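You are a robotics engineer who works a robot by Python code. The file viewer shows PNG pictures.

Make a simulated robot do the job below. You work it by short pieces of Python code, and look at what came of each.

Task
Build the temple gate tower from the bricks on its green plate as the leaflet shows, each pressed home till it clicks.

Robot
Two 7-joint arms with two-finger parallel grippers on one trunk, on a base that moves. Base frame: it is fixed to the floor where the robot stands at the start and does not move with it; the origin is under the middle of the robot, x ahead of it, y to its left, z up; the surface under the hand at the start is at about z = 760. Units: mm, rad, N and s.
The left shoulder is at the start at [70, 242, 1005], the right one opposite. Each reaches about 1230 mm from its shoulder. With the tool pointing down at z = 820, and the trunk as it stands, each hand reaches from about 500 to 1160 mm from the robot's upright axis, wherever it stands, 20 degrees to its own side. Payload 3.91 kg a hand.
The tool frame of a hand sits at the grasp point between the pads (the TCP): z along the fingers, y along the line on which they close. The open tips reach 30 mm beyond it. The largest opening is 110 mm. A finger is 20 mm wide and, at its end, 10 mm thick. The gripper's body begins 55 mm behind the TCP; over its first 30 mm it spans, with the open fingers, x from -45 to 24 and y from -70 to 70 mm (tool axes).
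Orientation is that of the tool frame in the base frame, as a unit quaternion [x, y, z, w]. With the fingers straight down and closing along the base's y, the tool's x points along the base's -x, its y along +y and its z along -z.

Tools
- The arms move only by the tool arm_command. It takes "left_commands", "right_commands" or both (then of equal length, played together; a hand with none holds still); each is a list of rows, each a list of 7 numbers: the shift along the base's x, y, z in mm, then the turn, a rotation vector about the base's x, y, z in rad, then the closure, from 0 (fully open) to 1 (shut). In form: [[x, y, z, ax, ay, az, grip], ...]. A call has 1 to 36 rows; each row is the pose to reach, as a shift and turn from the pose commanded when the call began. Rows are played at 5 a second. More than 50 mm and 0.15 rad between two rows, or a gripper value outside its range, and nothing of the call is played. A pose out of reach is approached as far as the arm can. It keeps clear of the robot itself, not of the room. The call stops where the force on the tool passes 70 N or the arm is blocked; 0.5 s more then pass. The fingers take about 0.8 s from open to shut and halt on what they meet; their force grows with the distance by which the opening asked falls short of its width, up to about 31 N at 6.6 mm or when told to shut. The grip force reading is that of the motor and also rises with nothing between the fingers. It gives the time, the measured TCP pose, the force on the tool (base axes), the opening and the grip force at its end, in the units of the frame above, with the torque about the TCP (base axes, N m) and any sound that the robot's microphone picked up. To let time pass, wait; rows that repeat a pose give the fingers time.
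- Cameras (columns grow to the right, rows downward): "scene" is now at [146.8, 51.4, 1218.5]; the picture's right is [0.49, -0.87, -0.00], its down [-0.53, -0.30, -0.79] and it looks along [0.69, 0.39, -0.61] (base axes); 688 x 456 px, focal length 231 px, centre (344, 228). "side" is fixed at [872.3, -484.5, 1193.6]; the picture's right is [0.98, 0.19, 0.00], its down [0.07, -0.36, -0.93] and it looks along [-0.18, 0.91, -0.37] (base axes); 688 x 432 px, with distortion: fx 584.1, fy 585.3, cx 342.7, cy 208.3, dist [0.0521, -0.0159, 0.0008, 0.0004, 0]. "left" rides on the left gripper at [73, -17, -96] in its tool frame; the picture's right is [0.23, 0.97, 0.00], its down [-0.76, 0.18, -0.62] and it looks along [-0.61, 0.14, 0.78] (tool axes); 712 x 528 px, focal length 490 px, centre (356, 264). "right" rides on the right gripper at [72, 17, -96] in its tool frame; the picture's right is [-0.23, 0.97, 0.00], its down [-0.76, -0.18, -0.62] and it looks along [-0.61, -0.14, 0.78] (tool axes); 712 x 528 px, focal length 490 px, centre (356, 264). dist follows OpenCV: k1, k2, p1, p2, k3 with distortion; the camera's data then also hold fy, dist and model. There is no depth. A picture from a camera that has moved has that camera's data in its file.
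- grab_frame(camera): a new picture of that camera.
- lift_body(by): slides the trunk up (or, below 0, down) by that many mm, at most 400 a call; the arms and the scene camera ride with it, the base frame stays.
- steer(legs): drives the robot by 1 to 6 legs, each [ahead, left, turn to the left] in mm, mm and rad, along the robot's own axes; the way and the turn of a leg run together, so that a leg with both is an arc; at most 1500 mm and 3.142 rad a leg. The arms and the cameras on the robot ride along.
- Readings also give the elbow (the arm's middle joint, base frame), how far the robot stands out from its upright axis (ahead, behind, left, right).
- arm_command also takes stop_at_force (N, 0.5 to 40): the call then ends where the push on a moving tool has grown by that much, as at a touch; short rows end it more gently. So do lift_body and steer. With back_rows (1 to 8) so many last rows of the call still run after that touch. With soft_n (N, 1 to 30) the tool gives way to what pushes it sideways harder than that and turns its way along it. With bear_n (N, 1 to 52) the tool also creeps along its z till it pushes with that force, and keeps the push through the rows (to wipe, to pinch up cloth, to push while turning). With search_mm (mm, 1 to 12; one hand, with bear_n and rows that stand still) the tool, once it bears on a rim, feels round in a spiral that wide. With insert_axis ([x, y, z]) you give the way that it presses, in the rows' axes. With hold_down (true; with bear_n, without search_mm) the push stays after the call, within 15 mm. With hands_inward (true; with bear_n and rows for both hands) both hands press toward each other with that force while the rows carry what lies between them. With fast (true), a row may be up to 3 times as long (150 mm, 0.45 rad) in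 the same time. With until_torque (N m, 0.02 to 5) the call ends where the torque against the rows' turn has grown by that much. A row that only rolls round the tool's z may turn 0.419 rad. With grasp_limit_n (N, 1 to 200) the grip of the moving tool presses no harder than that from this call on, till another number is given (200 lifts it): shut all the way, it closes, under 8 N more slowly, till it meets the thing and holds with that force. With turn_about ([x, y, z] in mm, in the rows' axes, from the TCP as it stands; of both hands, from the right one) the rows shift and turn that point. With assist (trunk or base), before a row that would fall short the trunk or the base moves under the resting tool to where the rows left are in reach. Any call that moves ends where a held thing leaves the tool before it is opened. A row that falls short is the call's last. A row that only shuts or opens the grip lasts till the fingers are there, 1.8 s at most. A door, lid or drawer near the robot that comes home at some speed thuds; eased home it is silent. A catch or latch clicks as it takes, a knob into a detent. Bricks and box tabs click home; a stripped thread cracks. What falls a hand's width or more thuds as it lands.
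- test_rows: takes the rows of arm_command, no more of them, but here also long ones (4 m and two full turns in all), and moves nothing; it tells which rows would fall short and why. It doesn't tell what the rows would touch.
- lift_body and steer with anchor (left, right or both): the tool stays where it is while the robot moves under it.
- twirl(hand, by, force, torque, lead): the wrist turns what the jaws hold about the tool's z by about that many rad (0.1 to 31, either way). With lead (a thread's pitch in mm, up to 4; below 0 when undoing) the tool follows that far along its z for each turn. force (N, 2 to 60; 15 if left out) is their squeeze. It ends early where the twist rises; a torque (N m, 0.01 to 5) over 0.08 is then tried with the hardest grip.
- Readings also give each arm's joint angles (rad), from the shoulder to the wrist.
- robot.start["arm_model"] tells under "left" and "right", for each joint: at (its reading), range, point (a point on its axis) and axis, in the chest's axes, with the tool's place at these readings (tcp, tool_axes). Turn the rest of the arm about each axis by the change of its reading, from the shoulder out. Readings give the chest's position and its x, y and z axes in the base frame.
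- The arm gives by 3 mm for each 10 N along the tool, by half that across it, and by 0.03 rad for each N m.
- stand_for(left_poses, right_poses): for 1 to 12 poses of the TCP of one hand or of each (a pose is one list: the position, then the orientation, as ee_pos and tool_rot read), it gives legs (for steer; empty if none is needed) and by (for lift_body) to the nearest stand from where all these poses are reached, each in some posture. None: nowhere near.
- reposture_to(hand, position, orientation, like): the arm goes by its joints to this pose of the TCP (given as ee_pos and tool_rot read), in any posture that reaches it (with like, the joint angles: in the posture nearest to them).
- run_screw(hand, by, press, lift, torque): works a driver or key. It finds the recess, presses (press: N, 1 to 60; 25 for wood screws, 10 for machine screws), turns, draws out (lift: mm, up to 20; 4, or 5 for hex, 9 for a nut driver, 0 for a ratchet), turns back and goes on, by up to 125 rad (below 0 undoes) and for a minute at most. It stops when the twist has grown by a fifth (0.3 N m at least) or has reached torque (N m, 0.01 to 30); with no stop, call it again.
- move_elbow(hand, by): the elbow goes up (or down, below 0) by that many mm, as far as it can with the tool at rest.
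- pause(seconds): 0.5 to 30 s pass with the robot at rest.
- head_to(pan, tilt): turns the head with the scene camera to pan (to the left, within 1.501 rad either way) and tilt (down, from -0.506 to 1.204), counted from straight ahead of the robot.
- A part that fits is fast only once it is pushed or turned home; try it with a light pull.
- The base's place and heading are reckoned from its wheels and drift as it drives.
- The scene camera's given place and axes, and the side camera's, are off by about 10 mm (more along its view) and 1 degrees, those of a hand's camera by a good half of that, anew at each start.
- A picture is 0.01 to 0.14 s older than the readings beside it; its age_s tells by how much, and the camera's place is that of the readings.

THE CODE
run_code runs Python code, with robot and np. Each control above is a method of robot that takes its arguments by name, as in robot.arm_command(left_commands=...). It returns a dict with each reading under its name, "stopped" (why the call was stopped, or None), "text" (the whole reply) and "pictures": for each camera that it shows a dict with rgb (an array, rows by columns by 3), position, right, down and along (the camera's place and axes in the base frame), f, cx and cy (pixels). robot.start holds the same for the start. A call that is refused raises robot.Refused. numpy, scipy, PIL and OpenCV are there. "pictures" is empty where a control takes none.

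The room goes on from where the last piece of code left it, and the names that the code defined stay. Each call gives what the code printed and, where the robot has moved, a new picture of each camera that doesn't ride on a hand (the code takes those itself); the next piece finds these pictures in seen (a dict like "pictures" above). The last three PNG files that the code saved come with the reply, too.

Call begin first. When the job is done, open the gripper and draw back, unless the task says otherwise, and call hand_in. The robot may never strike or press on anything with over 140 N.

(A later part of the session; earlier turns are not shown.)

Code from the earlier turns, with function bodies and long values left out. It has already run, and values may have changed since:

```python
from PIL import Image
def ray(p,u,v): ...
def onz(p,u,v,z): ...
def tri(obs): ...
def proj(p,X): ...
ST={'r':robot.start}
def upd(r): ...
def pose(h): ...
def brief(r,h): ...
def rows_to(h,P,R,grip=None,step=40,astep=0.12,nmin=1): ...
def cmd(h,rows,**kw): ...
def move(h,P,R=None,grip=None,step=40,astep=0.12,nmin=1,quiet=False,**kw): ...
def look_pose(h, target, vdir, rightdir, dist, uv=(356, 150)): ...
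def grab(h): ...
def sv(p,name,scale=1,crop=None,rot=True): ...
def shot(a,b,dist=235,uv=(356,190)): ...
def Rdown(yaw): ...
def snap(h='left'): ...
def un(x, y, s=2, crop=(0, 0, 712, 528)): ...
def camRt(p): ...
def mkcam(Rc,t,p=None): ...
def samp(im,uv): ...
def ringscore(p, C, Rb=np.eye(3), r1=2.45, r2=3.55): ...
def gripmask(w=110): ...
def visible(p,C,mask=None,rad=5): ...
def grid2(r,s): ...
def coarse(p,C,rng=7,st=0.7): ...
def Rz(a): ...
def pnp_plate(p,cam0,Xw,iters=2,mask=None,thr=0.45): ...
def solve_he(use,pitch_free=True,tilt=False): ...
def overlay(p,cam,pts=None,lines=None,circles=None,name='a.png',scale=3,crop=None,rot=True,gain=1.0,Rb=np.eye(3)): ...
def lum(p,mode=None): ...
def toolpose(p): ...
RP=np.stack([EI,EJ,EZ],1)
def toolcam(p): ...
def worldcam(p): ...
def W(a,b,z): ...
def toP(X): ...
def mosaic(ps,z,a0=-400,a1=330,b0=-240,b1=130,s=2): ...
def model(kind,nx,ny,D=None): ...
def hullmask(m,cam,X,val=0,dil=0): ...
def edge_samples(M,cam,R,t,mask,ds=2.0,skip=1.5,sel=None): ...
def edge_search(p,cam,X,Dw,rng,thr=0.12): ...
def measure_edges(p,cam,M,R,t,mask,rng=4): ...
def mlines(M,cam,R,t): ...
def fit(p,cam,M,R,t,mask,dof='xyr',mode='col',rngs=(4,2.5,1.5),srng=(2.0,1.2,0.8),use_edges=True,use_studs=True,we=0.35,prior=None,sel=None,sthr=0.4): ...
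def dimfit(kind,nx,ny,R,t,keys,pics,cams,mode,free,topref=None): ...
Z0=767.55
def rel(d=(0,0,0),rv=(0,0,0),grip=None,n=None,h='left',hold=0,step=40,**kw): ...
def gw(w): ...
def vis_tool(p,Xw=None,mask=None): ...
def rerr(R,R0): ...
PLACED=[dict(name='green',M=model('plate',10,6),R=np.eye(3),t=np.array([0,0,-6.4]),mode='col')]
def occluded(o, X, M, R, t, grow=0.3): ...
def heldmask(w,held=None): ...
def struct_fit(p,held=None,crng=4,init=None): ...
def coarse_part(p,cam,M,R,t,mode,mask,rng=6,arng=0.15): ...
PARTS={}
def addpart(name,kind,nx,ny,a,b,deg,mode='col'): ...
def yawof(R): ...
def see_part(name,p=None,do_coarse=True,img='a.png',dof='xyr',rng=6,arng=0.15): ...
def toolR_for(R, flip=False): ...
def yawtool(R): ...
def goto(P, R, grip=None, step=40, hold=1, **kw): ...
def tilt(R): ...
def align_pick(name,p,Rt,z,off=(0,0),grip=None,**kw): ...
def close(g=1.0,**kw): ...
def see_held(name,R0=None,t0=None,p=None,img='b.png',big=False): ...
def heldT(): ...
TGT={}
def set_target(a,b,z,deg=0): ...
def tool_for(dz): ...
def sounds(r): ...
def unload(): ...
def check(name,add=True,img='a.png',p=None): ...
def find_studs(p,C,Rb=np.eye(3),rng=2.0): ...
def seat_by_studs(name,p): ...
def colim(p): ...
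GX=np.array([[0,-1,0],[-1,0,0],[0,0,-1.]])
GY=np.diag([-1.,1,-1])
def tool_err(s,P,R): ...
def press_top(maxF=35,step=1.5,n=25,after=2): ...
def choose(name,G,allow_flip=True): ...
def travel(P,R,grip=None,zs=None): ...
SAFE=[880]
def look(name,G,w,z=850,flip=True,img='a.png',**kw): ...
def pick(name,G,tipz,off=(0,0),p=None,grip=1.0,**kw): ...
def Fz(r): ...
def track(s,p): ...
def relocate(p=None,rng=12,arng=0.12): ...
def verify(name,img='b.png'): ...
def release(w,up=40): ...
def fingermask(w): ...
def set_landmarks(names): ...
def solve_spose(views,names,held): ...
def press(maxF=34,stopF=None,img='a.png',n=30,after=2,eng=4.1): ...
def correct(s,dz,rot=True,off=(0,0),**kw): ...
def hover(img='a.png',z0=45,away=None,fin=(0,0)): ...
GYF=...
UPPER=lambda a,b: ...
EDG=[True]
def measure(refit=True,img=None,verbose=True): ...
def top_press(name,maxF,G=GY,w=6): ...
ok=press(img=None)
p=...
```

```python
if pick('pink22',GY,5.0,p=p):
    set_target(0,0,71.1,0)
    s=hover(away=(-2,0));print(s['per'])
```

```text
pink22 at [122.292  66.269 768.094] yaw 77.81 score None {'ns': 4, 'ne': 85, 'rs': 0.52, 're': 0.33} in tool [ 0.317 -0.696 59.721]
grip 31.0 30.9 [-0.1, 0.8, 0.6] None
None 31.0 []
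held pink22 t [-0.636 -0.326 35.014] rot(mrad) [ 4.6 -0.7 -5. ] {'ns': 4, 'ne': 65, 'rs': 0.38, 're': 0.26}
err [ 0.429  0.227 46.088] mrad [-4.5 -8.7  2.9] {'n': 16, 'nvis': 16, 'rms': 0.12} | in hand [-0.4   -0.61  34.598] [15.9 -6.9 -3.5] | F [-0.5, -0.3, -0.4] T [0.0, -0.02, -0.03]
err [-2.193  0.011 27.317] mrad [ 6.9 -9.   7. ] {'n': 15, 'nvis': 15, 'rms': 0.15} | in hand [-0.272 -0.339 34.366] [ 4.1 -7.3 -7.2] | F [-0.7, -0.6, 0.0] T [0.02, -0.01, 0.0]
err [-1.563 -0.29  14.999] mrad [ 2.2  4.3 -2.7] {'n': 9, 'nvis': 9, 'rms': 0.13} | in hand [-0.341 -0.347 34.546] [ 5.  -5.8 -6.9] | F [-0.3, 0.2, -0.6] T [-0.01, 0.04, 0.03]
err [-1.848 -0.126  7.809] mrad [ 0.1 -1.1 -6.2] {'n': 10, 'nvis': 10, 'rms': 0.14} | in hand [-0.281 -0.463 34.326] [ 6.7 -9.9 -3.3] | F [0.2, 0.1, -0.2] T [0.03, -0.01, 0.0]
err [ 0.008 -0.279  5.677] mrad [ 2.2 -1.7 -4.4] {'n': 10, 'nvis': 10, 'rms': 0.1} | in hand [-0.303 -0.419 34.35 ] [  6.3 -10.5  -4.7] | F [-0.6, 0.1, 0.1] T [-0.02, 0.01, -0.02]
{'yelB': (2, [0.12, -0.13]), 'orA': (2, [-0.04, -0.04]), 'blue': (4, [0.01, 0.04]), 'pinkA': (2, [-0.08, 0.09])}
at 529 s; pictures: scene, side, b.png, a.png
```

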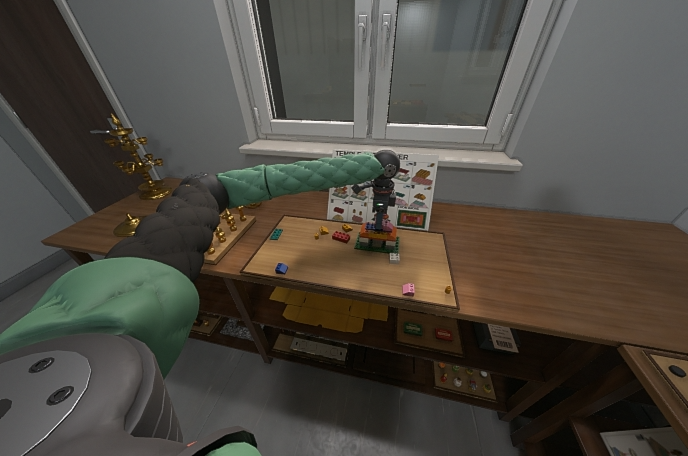

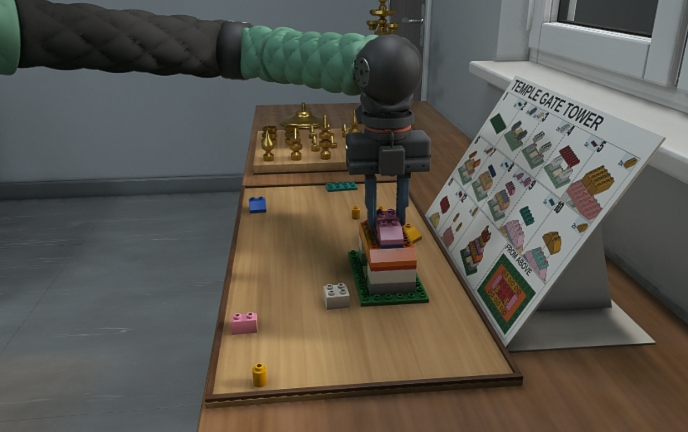

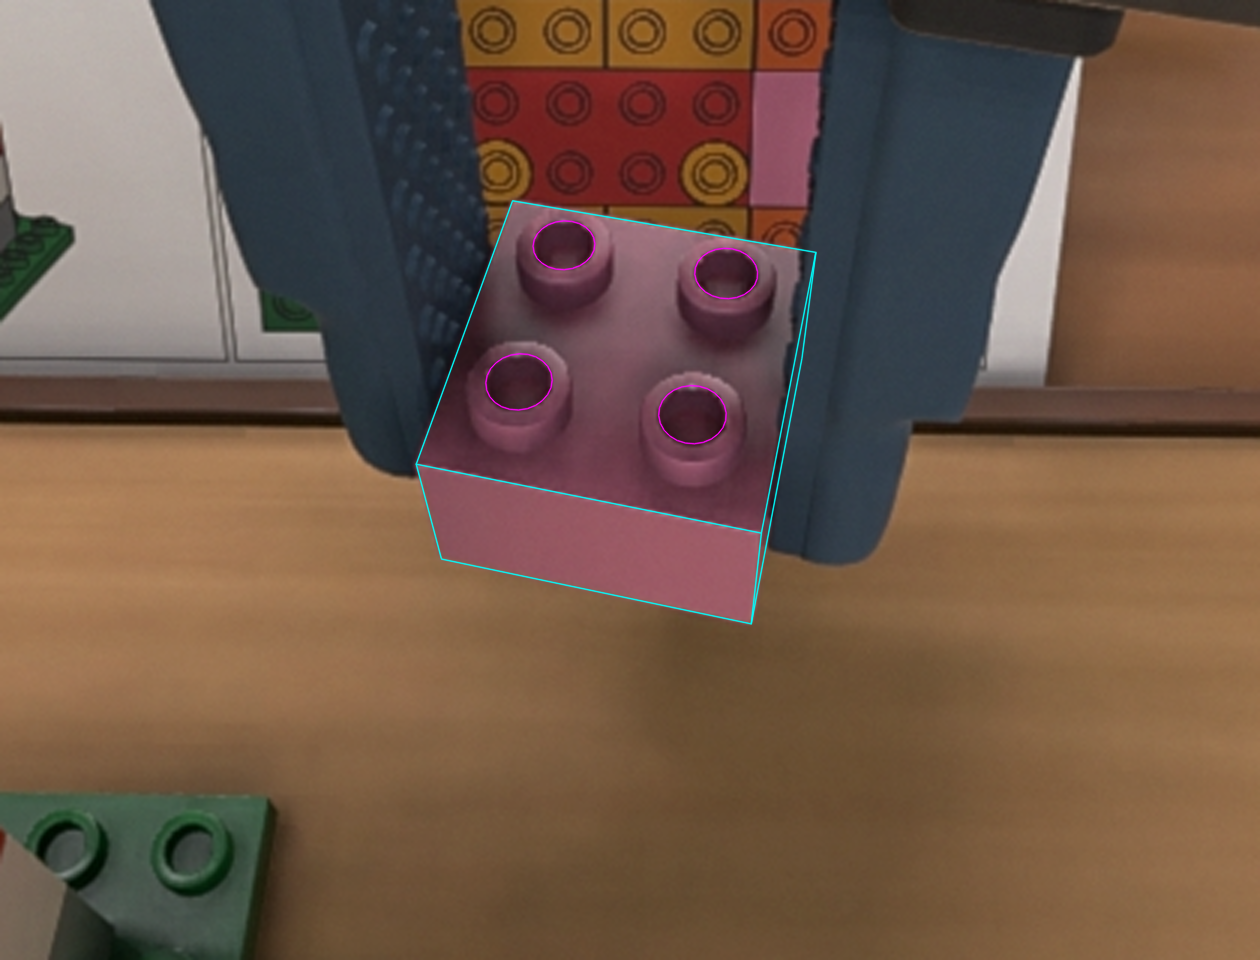

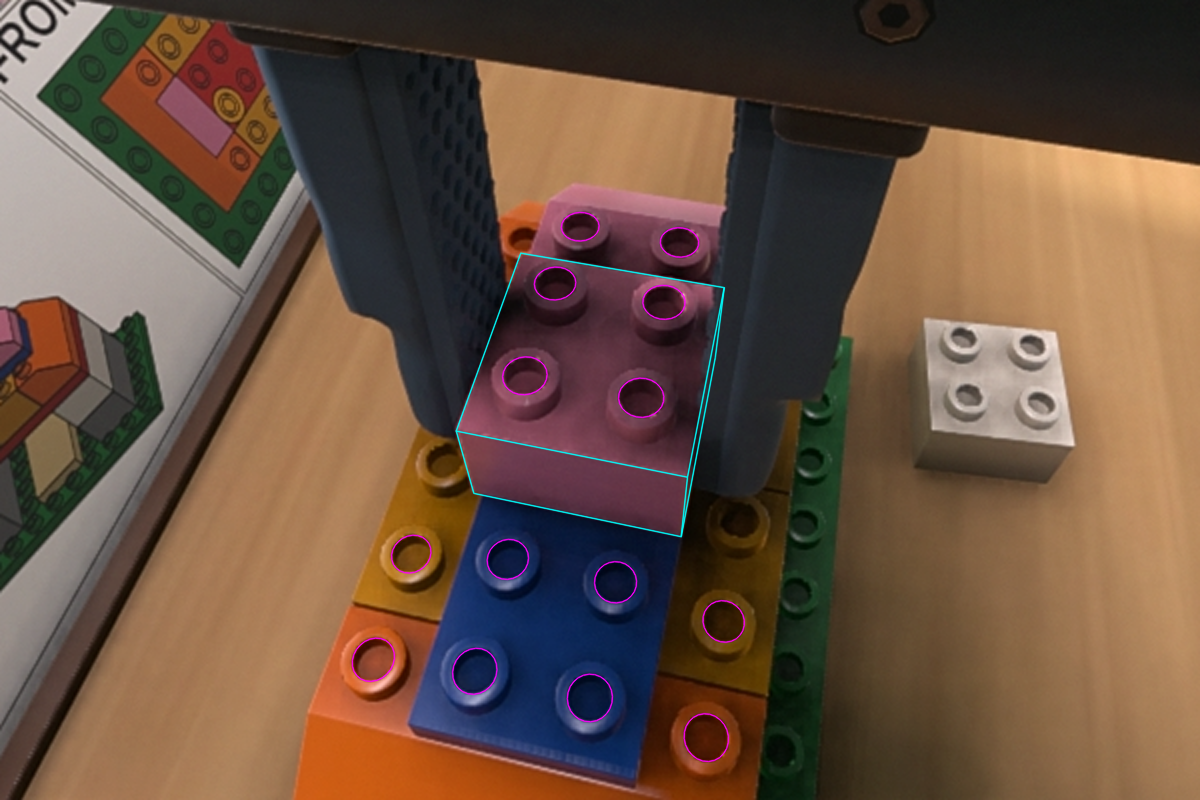

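```python
ok=press(img=None)
if ok:
    release(46);verify('pink22')
    addpart('pinkB','slope',2,2,109,-201,180)
    p=look('pinkB',GYF,44,z=855,flip=False,rng=9)
    Image.fromarray(mosaic([p],Z0+5,60,180,-260,-160,6)).save('c.png')
```

```text
0 [] e [-0.01  0.29  4.24] [ 8. -1. -1.] F [0.2, 0.2, -0.33] hand z 34.3 10
1 [] e [-0.01  0.24  4.4 ] [ 6. -2. -3.] F [-0.33, 0.24, 0.0] hand z 34.3 10
2 [] e [ 0.31 -0.12  3.44] [-1. -2. -4.] F [0.78, 0.38, 1.44] hand z 34.4 10
3 [] e [ 0.24 -0.11  3.5 ] [-2. -1. -3.] F [-1.56, 0.06, 2.99] hand z 34.3 10
4 [] e [ 0.3  -0.05  3.11] [ 1. -0. -3.] F [-1.63, -0.03, 4.99] hand z 34.4 10
5 [] e [ 0.31 -0.11  2.98] [ 4. -2. -2.] F [0.29, 1.32, 7.09] hand z 34.3 10
6 [] e [ 0.31 -0.13  2.63] [-3. -2. -6.] F [-2.3, 0.64, 9.0] hand z 34.4 10
7 ['heard: click'] e [ 0.35 -0.08  0.1 ] [ 0. -4. -4.] F [-0.79, 1.43, 9.86] hand z 34.5 10
8 [] e [ 0.37 -0.05  0.1 ] [ 0. -6. -3.] F [-2.8, 0.86, 13.11] hand z 34.5 10
9 [] e [ 0.35 -0.08  0.07] [-0. -8. -3.] F [-1.12, 3.45, 18.56] hand z 34.4 10
unloaded [0.2, 0.2, 0.4] []
released []
relocate 0.69 0.0 [ 0.956 -0.294  0.   ]
seat pink22 [-0.4   -0.37   2.204] [  3.2 -15.6  -2.7] {'ns': 4, 'ne': 88, 'rs': 0.7, 're': 0.36} {'n': 14, 'nvis': 14, 'rms': 0.14} {'yelB': (3, [0.08, -0.07]), 'orA': (1, [0.04, 0.11]), 'blue': (4, [-0.11, 0.07]), 'pinkA': (2, [-0.02, 0.18]), 'pink22': (4, [0.03, -0.14])}
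plate now at [ -2.393   0.796 773.612] yaw -0.14
pink22 height over seat by studs 0.17 +- 0.1 4 {'n': 14, 'nvis': 14, 'rms': 0.14}
pinkB yaw from RA 0.0
pinkB at [ 107.873 -201.43   767.55 ] yaw -177.57 score 0.74 {'ns': 2, 'ne': 92, 'rs': 0.19, 're': 0.18} in tool [ 2.403 -0.749 87.612]
at 545 s; pictures: scene, side, b.png, a.png, c.png
```

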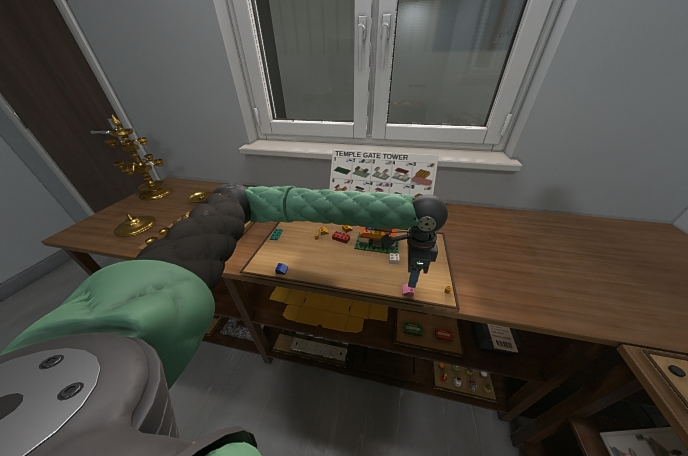

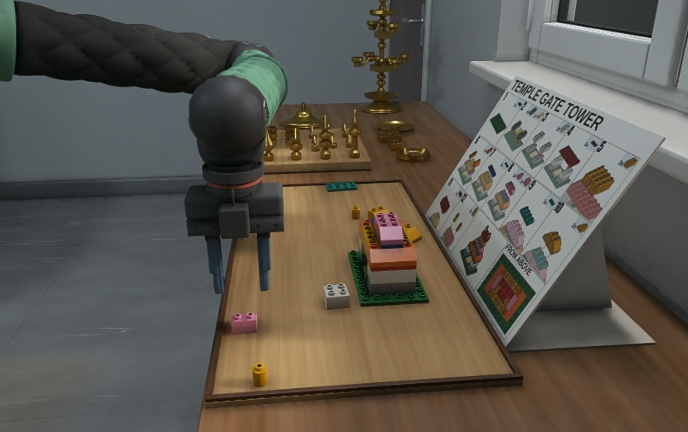

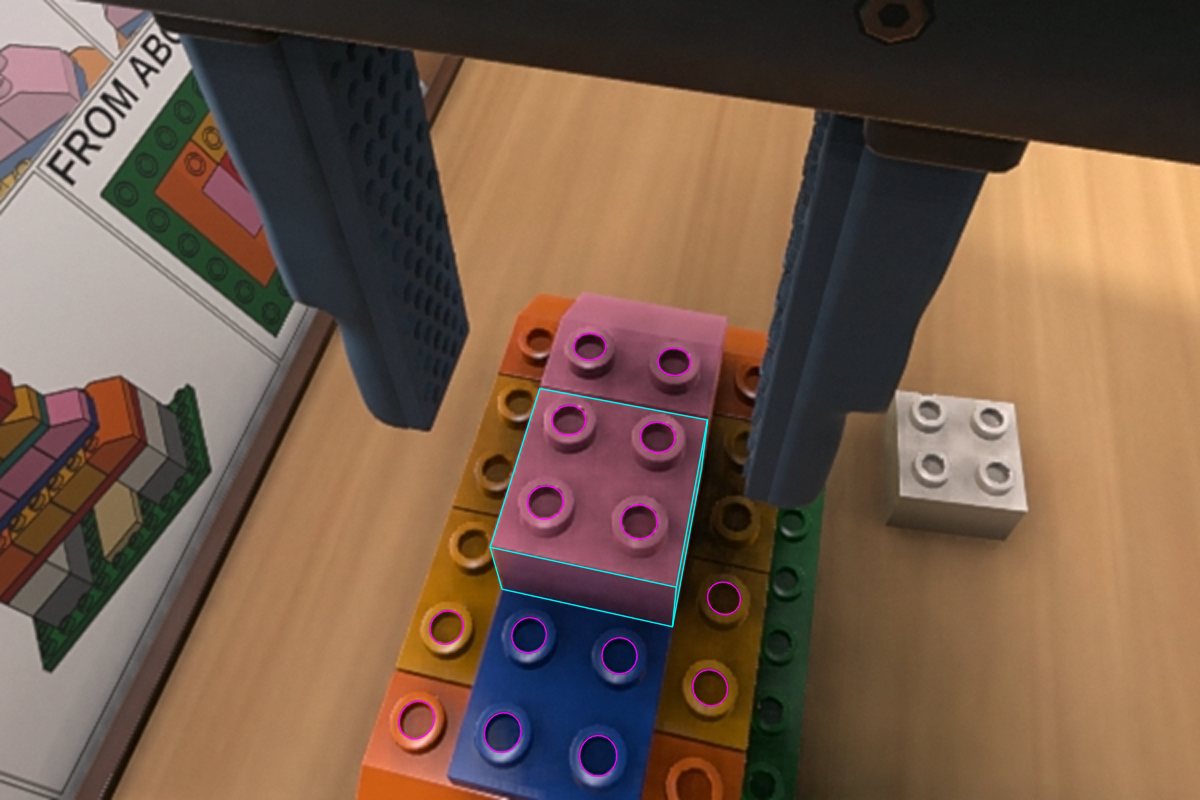

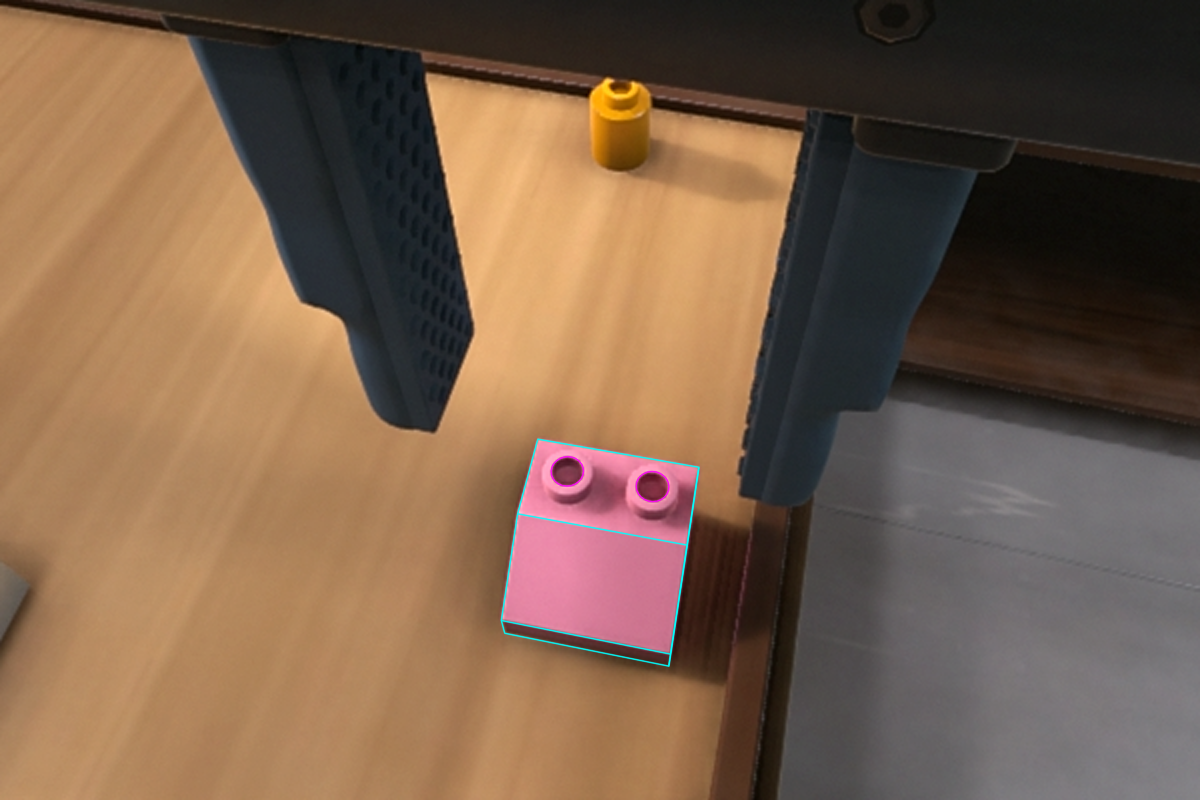

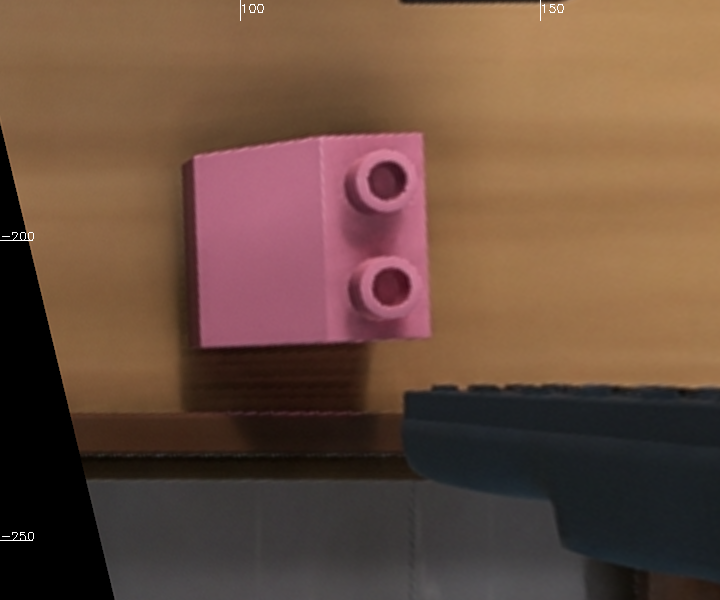

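```python
if pick('pinkB',GYF,7.0,off=(-1.5,0),p=p):
    set_target(-32,0,71.1,180)
    s=hover(away=(-2,0));print(s['per'])
```

```text
pinkB at [ 106.742 -202.283  769.452] yaw -177.53 score None {'ns': 1, 'ne': 86, 'rs': 0.51, 're': 0.36} in tool [ 1.805  0.063 58.312]
grip 30.7 31.2 [0.0, 0.1, -0.2] None
None 30.7 []
held pinkB t [ 1.346 -0.336 36.475] rot(mrad) [13.2 -1.5  7.8] {'ns': 2, 'ne': 73, 'rs': 0.22, 're': 0.24}
err [ 1.642 -2.399 46.167] mrad [-5.2 24.1 -1.8] {'n': 12, 'nvis': 12, 'rms': 0.1} | in hand [ 1.929 -0.624 35.654] [21.6 14.7  9.7] | F [-0.2, -0.1, 1.0] T [0.02, -0.01, 0.01]
err [-3.051  1.086 27.065] mrad [13.7  9.5  8.4] {'n': 9, 'nvis': 9, 'rms': 0.15} | in hand [ 2.011 -0.389 35.535] [ 5.1 16.9 -0.9] | F [-0.1, 0.6, -0.2] T [0.01, -0.01, -0.04]
err [-2.011 -0.734 15.523] mrad [11.3 -0.   2.7] {'n': 5, 'nvis': 5, 'rms': 0.14} | in hand [ 2.024 -0.34  35.511] [-1.4 17.3 -4.3] | F [0.2, 0.3, -1.2] T [0.01, 0.01, -0.01]
err [-1.598 -0.18   7.594] mrad [ 4.5 -2.9  3. ] {'n': 7, 'nvis': 7, 'rms': 0.17} | in hand [ 2.093 -0.386 35.305] [-2.8 14.7 -4.6] | F [0.4, -0.2, 0.7] T [0.0, 0.0, -0.01]
err [-0.057 -0.487  5.279] mrad [ 4.1 -4.4  2.9] {'n': 6, 'nvis': 6, 'rms': 0.21} | in hand [ 1.991 -0.354 35.54 ] [-0.8 14.9 -2.7] | F [-0.7, -0.1, 0.4] T [0.02, -0.02, -0.03]
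{'green': (1, [-0.01, -0.05]), 'orA': (1, [0.12, 0.14]), 'pinkA': (1, [-0.11, 0.59]), 'pink22': (3, [0.0, -0.13])}
at 557 s; pictures: scene, side, b.png, a.png
```

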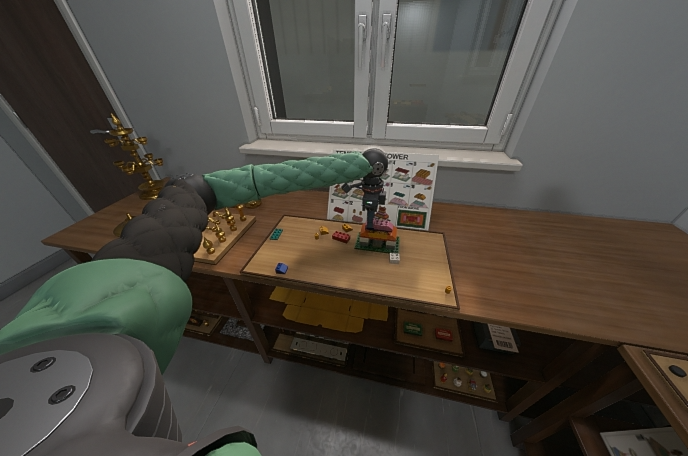

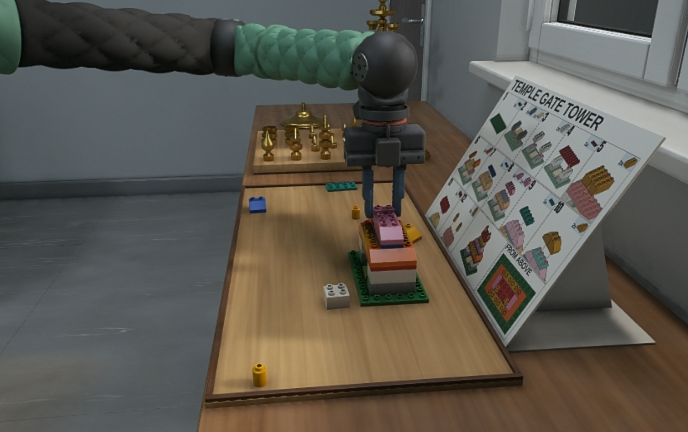

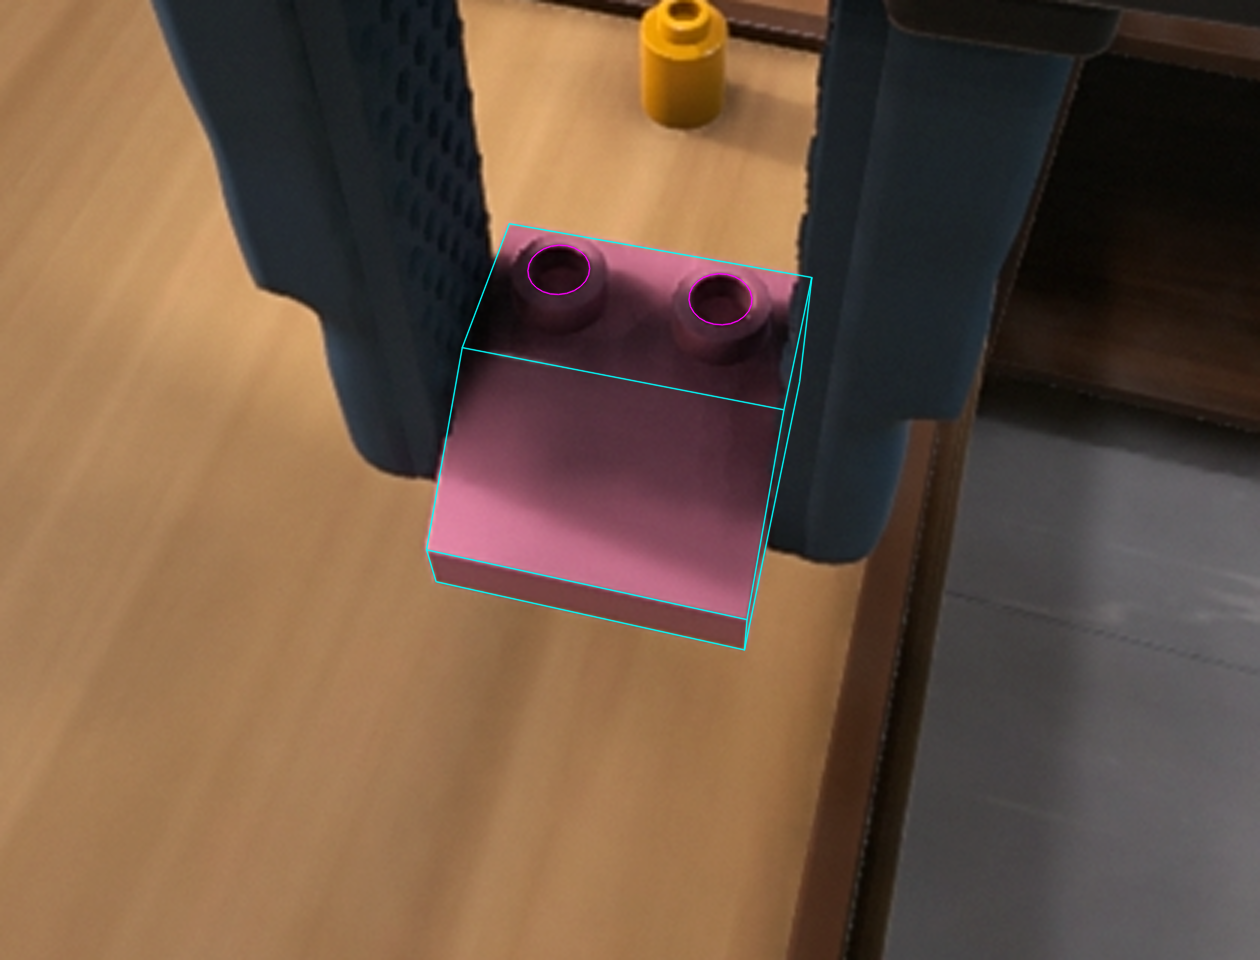

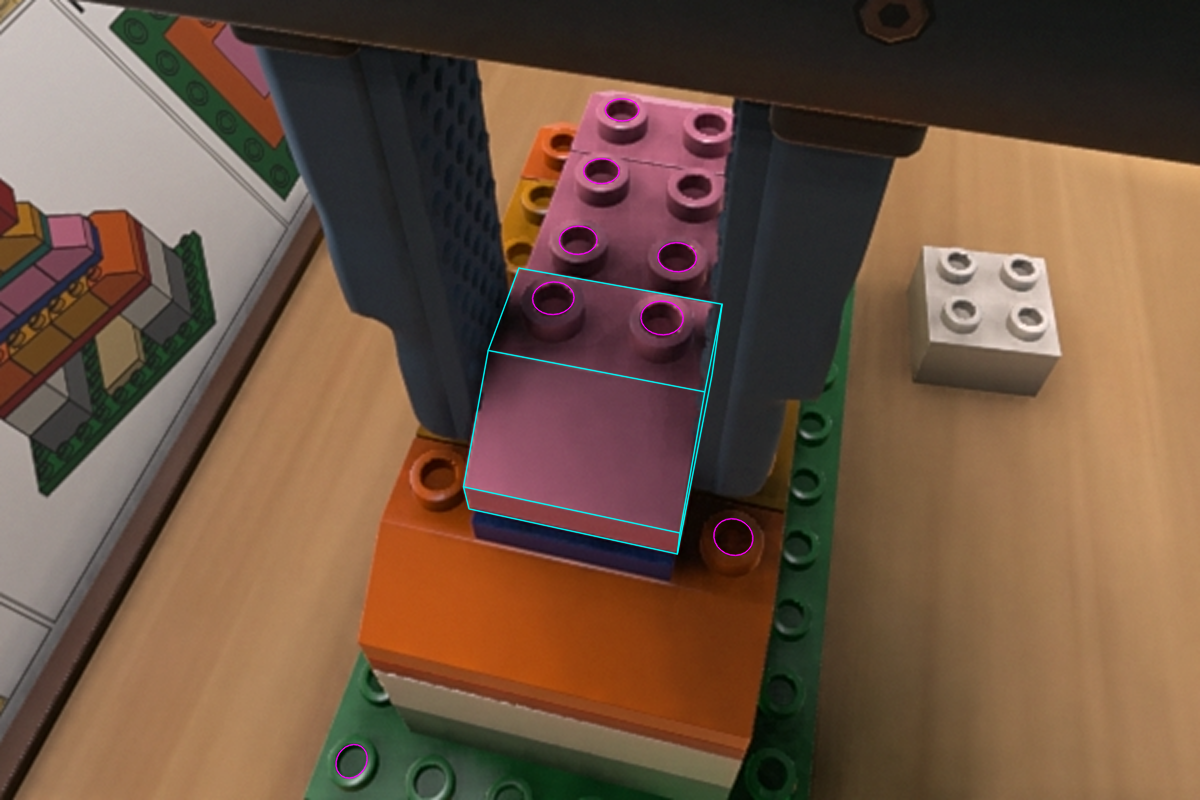

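```python
ok=press(img=None)
if ok:
    release(46);verify('pinkB')
    SAFE[0]=950
    addpart('teal','plate',4,2,-399,-24,95)
    p=look('teal',GY,44,z=850,rng=9)
    Image.fromarray(mosaic([p],Z0+5,-460,-340,-80,30,6)).save('c.png')
```

```text
0 [] e [-0.49  0.04  4.25] [-0. -8. -0.] F [-0.25, -0.01, 0.58] hand z 35.5 7
1 [] e [-0.04 -0.04  3.99] [-1. -5. -2.] F [0.19, 0.12, 0.25] hand z 35.5 7
2 [] e [-0.13 -0.03  3.56] [ 0. -4. -1.] F [0.99, 0.27, 2.07] hand z 35.4 7
3 [] e [-0.03  0.04  3.39] [  1. -13.  -2.] F [-0.57, -0.53, 3.16] hand z 35.5 7
4 [] e [ 0.03 -0.    3.1 ] [ -0. -11.  -3.] F [0.83, 0.23, 5.13] hand z 35.5 7
5 [] e [0.1  0.1  2.71] [ 2. -9. -1.] F [-1.43, 1.2, 7.15] hand z 35.6 7
6 [] e [0.07 0.2  0.22] [ 3. -9.  1.] F [-2.26, -0.21, 7.45] hand z 35.8 5
7 [] e [0.06 0.14 0.09] [ 4. -7.  2.] F [0.55, 0.47, 11.33] hand z 35.8 5
8 [] e [0.03 0.16 0.13] [ 6. -1.  4.] F [-2.56, -0.07, 14.03] hand z 35.6 5
9 ['heard: click'] e [-0.06  0.11  0.08] [3. 5. 1.] F [-0.94, 0.99, 18.35] hand z 35.7 6
10 [] e [ 0.06  0.22 -0.18] [7. 9. 3.] F [-1.32, 1.62, 21.76] hand z 35.6 5
11 [] e [ 0.06  0.22 -0.17] [ 7. 12.  6.] F [-1.83, 2.07, 26.94] hand z 35.5 5
unloaded [0.8, 0.1, 3.2] []
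released []
relocate 0.66 0.0 [-0.956  0.294  0.   ]
seat pinkB [-0.582 -0.285  2.554] [ 3.8 -7.3 -1.7] {'ns': 2, 'ne': 92, 'rs': 1.38, 're': 0.12} {'n': 12, 'nvis': 12, 'rms': 0.2} {'green': (1, [-0.06, -0.11]), 'yelB': (1, [0.06, -0.16]), 'orA': (2, [-0.01, 0.14]), 'pinkA': (2, [-0.14, 0.28]), 'pink22': (4, [0.2, -0.13]), 'pinkB': (2, [-0.29, 0.01])}
plate now at [ -3.02    1.127 773.812] yaw -0.01
pinkB height over seat by studs -0.04 +- 0.1 2 {'n': 12, 'nvis': 12, 'rms': 0.2}
teal yaw from RA 1.66
teal at [-401.356  -23.767  767.55 ] yaw 94.83 score 0.69 {'ns': 8, 'ne': 103, 'rs': 0.17, 're': 0.22} in tool [-0.955  1.289 83.016]
at 578 s; pictures: scene, side, b.png, a.png, c.png
```

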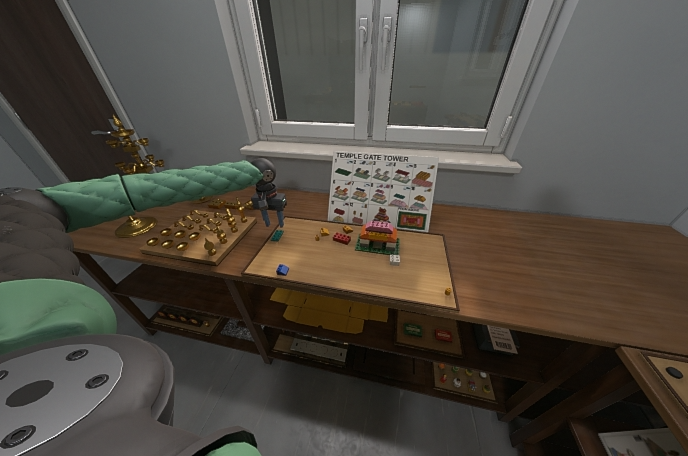

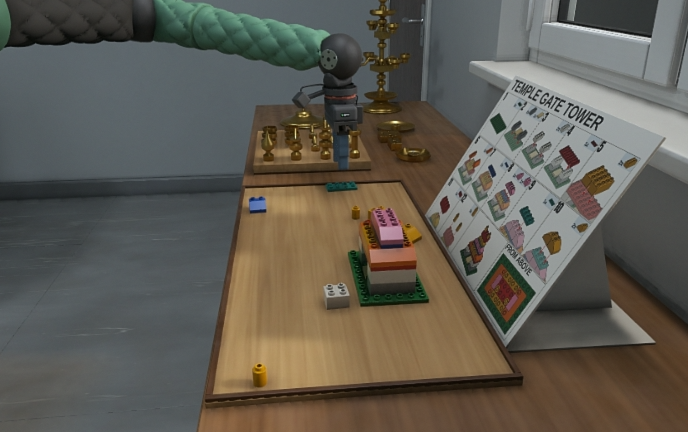

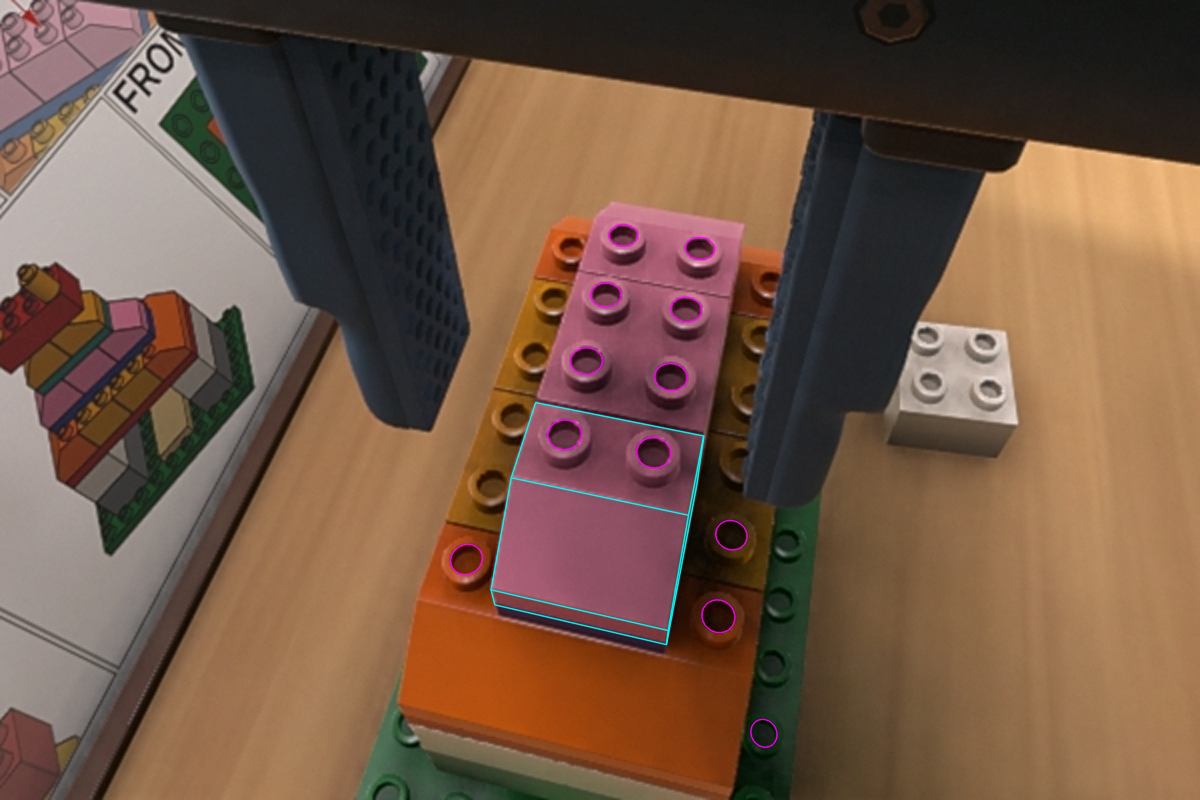

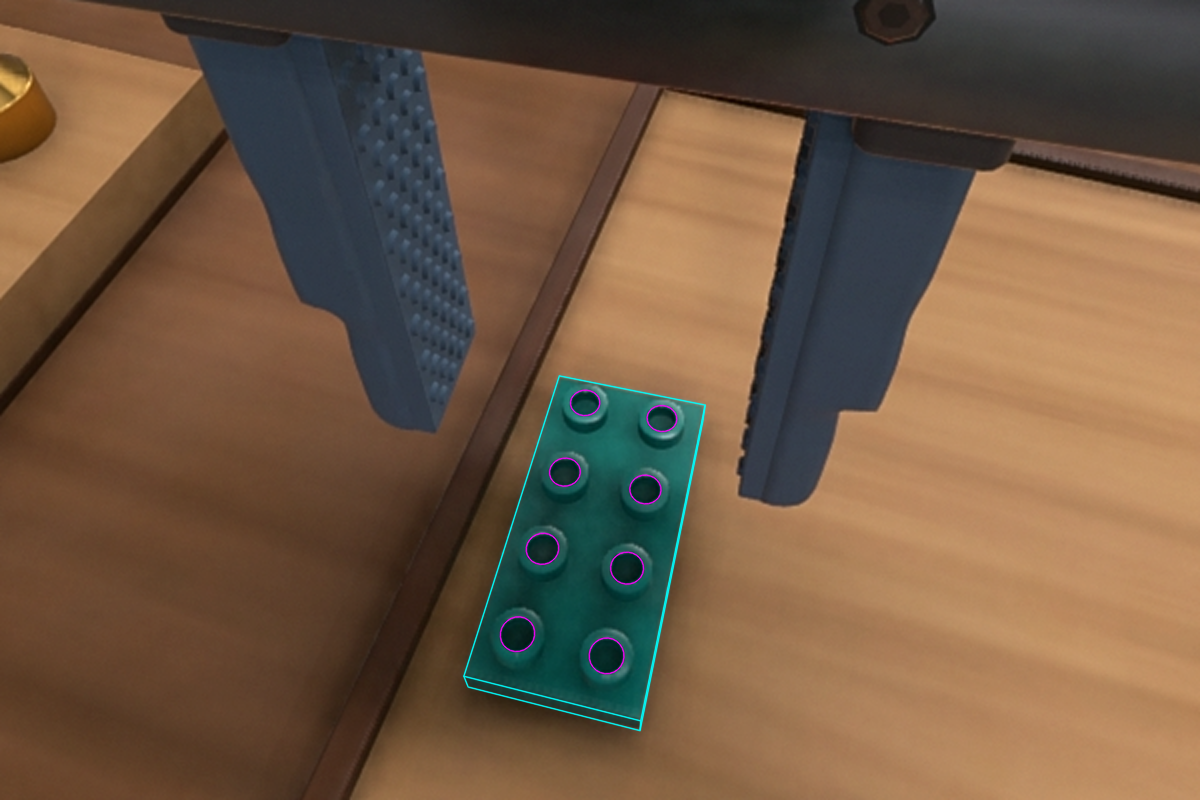

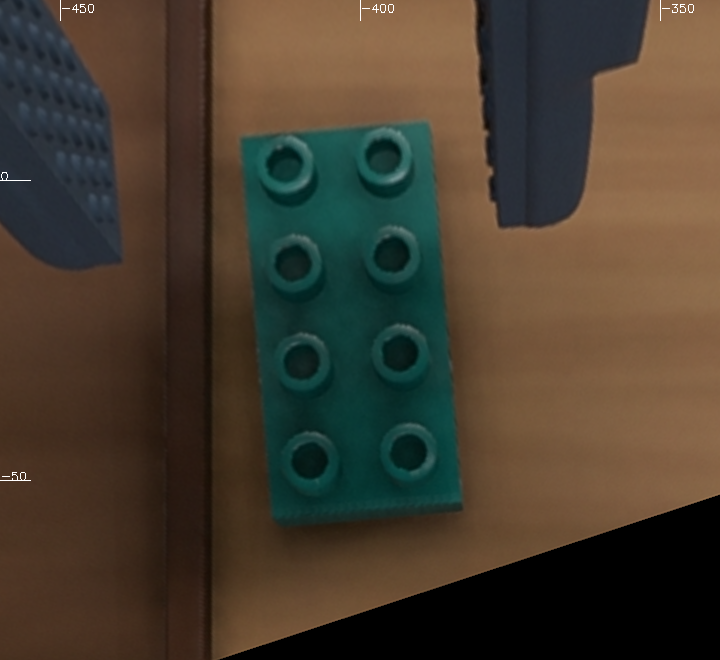

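```python
q=PARTS['teal'];Rt=q['R']@GX;print(yawtool(Rt),ST['r']["left joints allow a turn about the tool's z of"] if "left joints allow a turn about the tool's z of" in ST['r'] else None, ST['r']['left_joint angles'])
goto(q['t']*[1,1,0]+[0,0,850],Rt,gw(76),hold=2);print(ST['r']['left_joint angles'])
p=see_part('teal',img='c.png')
if pick('teal',GX,1.3,p=p):
    EDG[0]=False
    set_target(0,0,90.4,0)
    s=hover();print(s['per'])
```

```text
3.2259551466998975 [3.665, -2.269] [1.122, 1.466, -1.253, 1.799, 1.492, -1.445, 0.717]
[1.161, 1.464, -1.292, 1.792, 1.504, -1.454, 2.278]
teal at [-401.5    -22.706  767.55 ] yaw 94.89 score 0.73 {'ns': 8, 'ne': 114, 'rs': 0.21, 're': 0.09} in tool [-0.609 -1.674 82.577]
teal at [-402.099  -22.886  766.558] yaw 94.86 score None {'ns': 8, 'ne': 114, 'rs': 0.28, 're': 0.12} in tool [ 0.754  1.055 47.936]
grip 62.7 30.6 [0.1, -0.1, 2.2] None
None 62.7 []
held teal t [-0.99  -0.2   31.444] rot(mrad) [-13.5  -9.8  -5.4] {'ns': 8, 'ne': 100, 'rs': 0.24, 're': 0.27}
err [-0.934 -0.838 46.728] mrad [ -8.9 -16.1  -6.6] {'n': 11, 'nvis': 12, 'rms': 0.26} | in hand [-0.483 -0.338 30.684] [-4.2  0.3 -0.3] | F [-0.2, 0.3, 0.4] T [0.02, 0.0, -0.04]
err [-0.802  0.05  14.724] mrad [ 0.1 -2.5  1.2] {'n': 7, 'nvis': 9, 'rms': 0.16} | in hand [-0.471 -0.344 30.69 ] [-3.8  1.  -0.3] | F [-0.5, -1.0, 0.4] T [0.01, 0.0, -0.01]
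err [0.329 0.261 7.79 ] mrad [-0.1  0.1  3.1] {'n': 8, 'nvis': 9, 'rms': 0.18} | in hand [-0.479 -0.314 30.735] [-5.8  2.2 -1.5] | F [0.2, -0.5, -0.6] T [0.02, 0.02, -0.02]
err [-0.456 -0.32   6.239] mrad [-1.1 -0.3  2.8] {'n': 9, 'nvis': 9, 'rms': 0.16} | in hand [-0.479 -0.306 30.759] [-5.8  2.9 -1.5] | F [0.6, 0.5, 0.0] T [0.01, -0.03, 0.0]
err [0.616 0.454 5.938] mrad [-3.6  1.  -8.4] {'n': 9, 'nvis': 9, 'rms': 0.14} | in hand [-0.485 -0.306 30.762] [-5.7  2.7 -1.5] | F [0.2, 0.0, 0.0] T [0.01, 0.01, 0.01]
err [-0.322 -0.189  5.586] mrad [-2.   3.1  2.8] {'n': 9, 'nvis': 9, 'rms': 0.2} | in hand [-0.489 -0.306 30.757] [-5.8  2.2 -1.6] | F [0.1, -0.3, 0.0] T [0.04, 0.01, -0.04]
{'green': (3, [0.03, -0.08]), 'yelA': (2, [0.11, 0.0]), 'yelB': (2, [0.1, 0.02]), 'orA': (1, [-0.54, 0.01]), 'orB': (1, [-0.2, -0.04])}
at 596 s; pictures: scene, side, c.png, b.png, a.png
```

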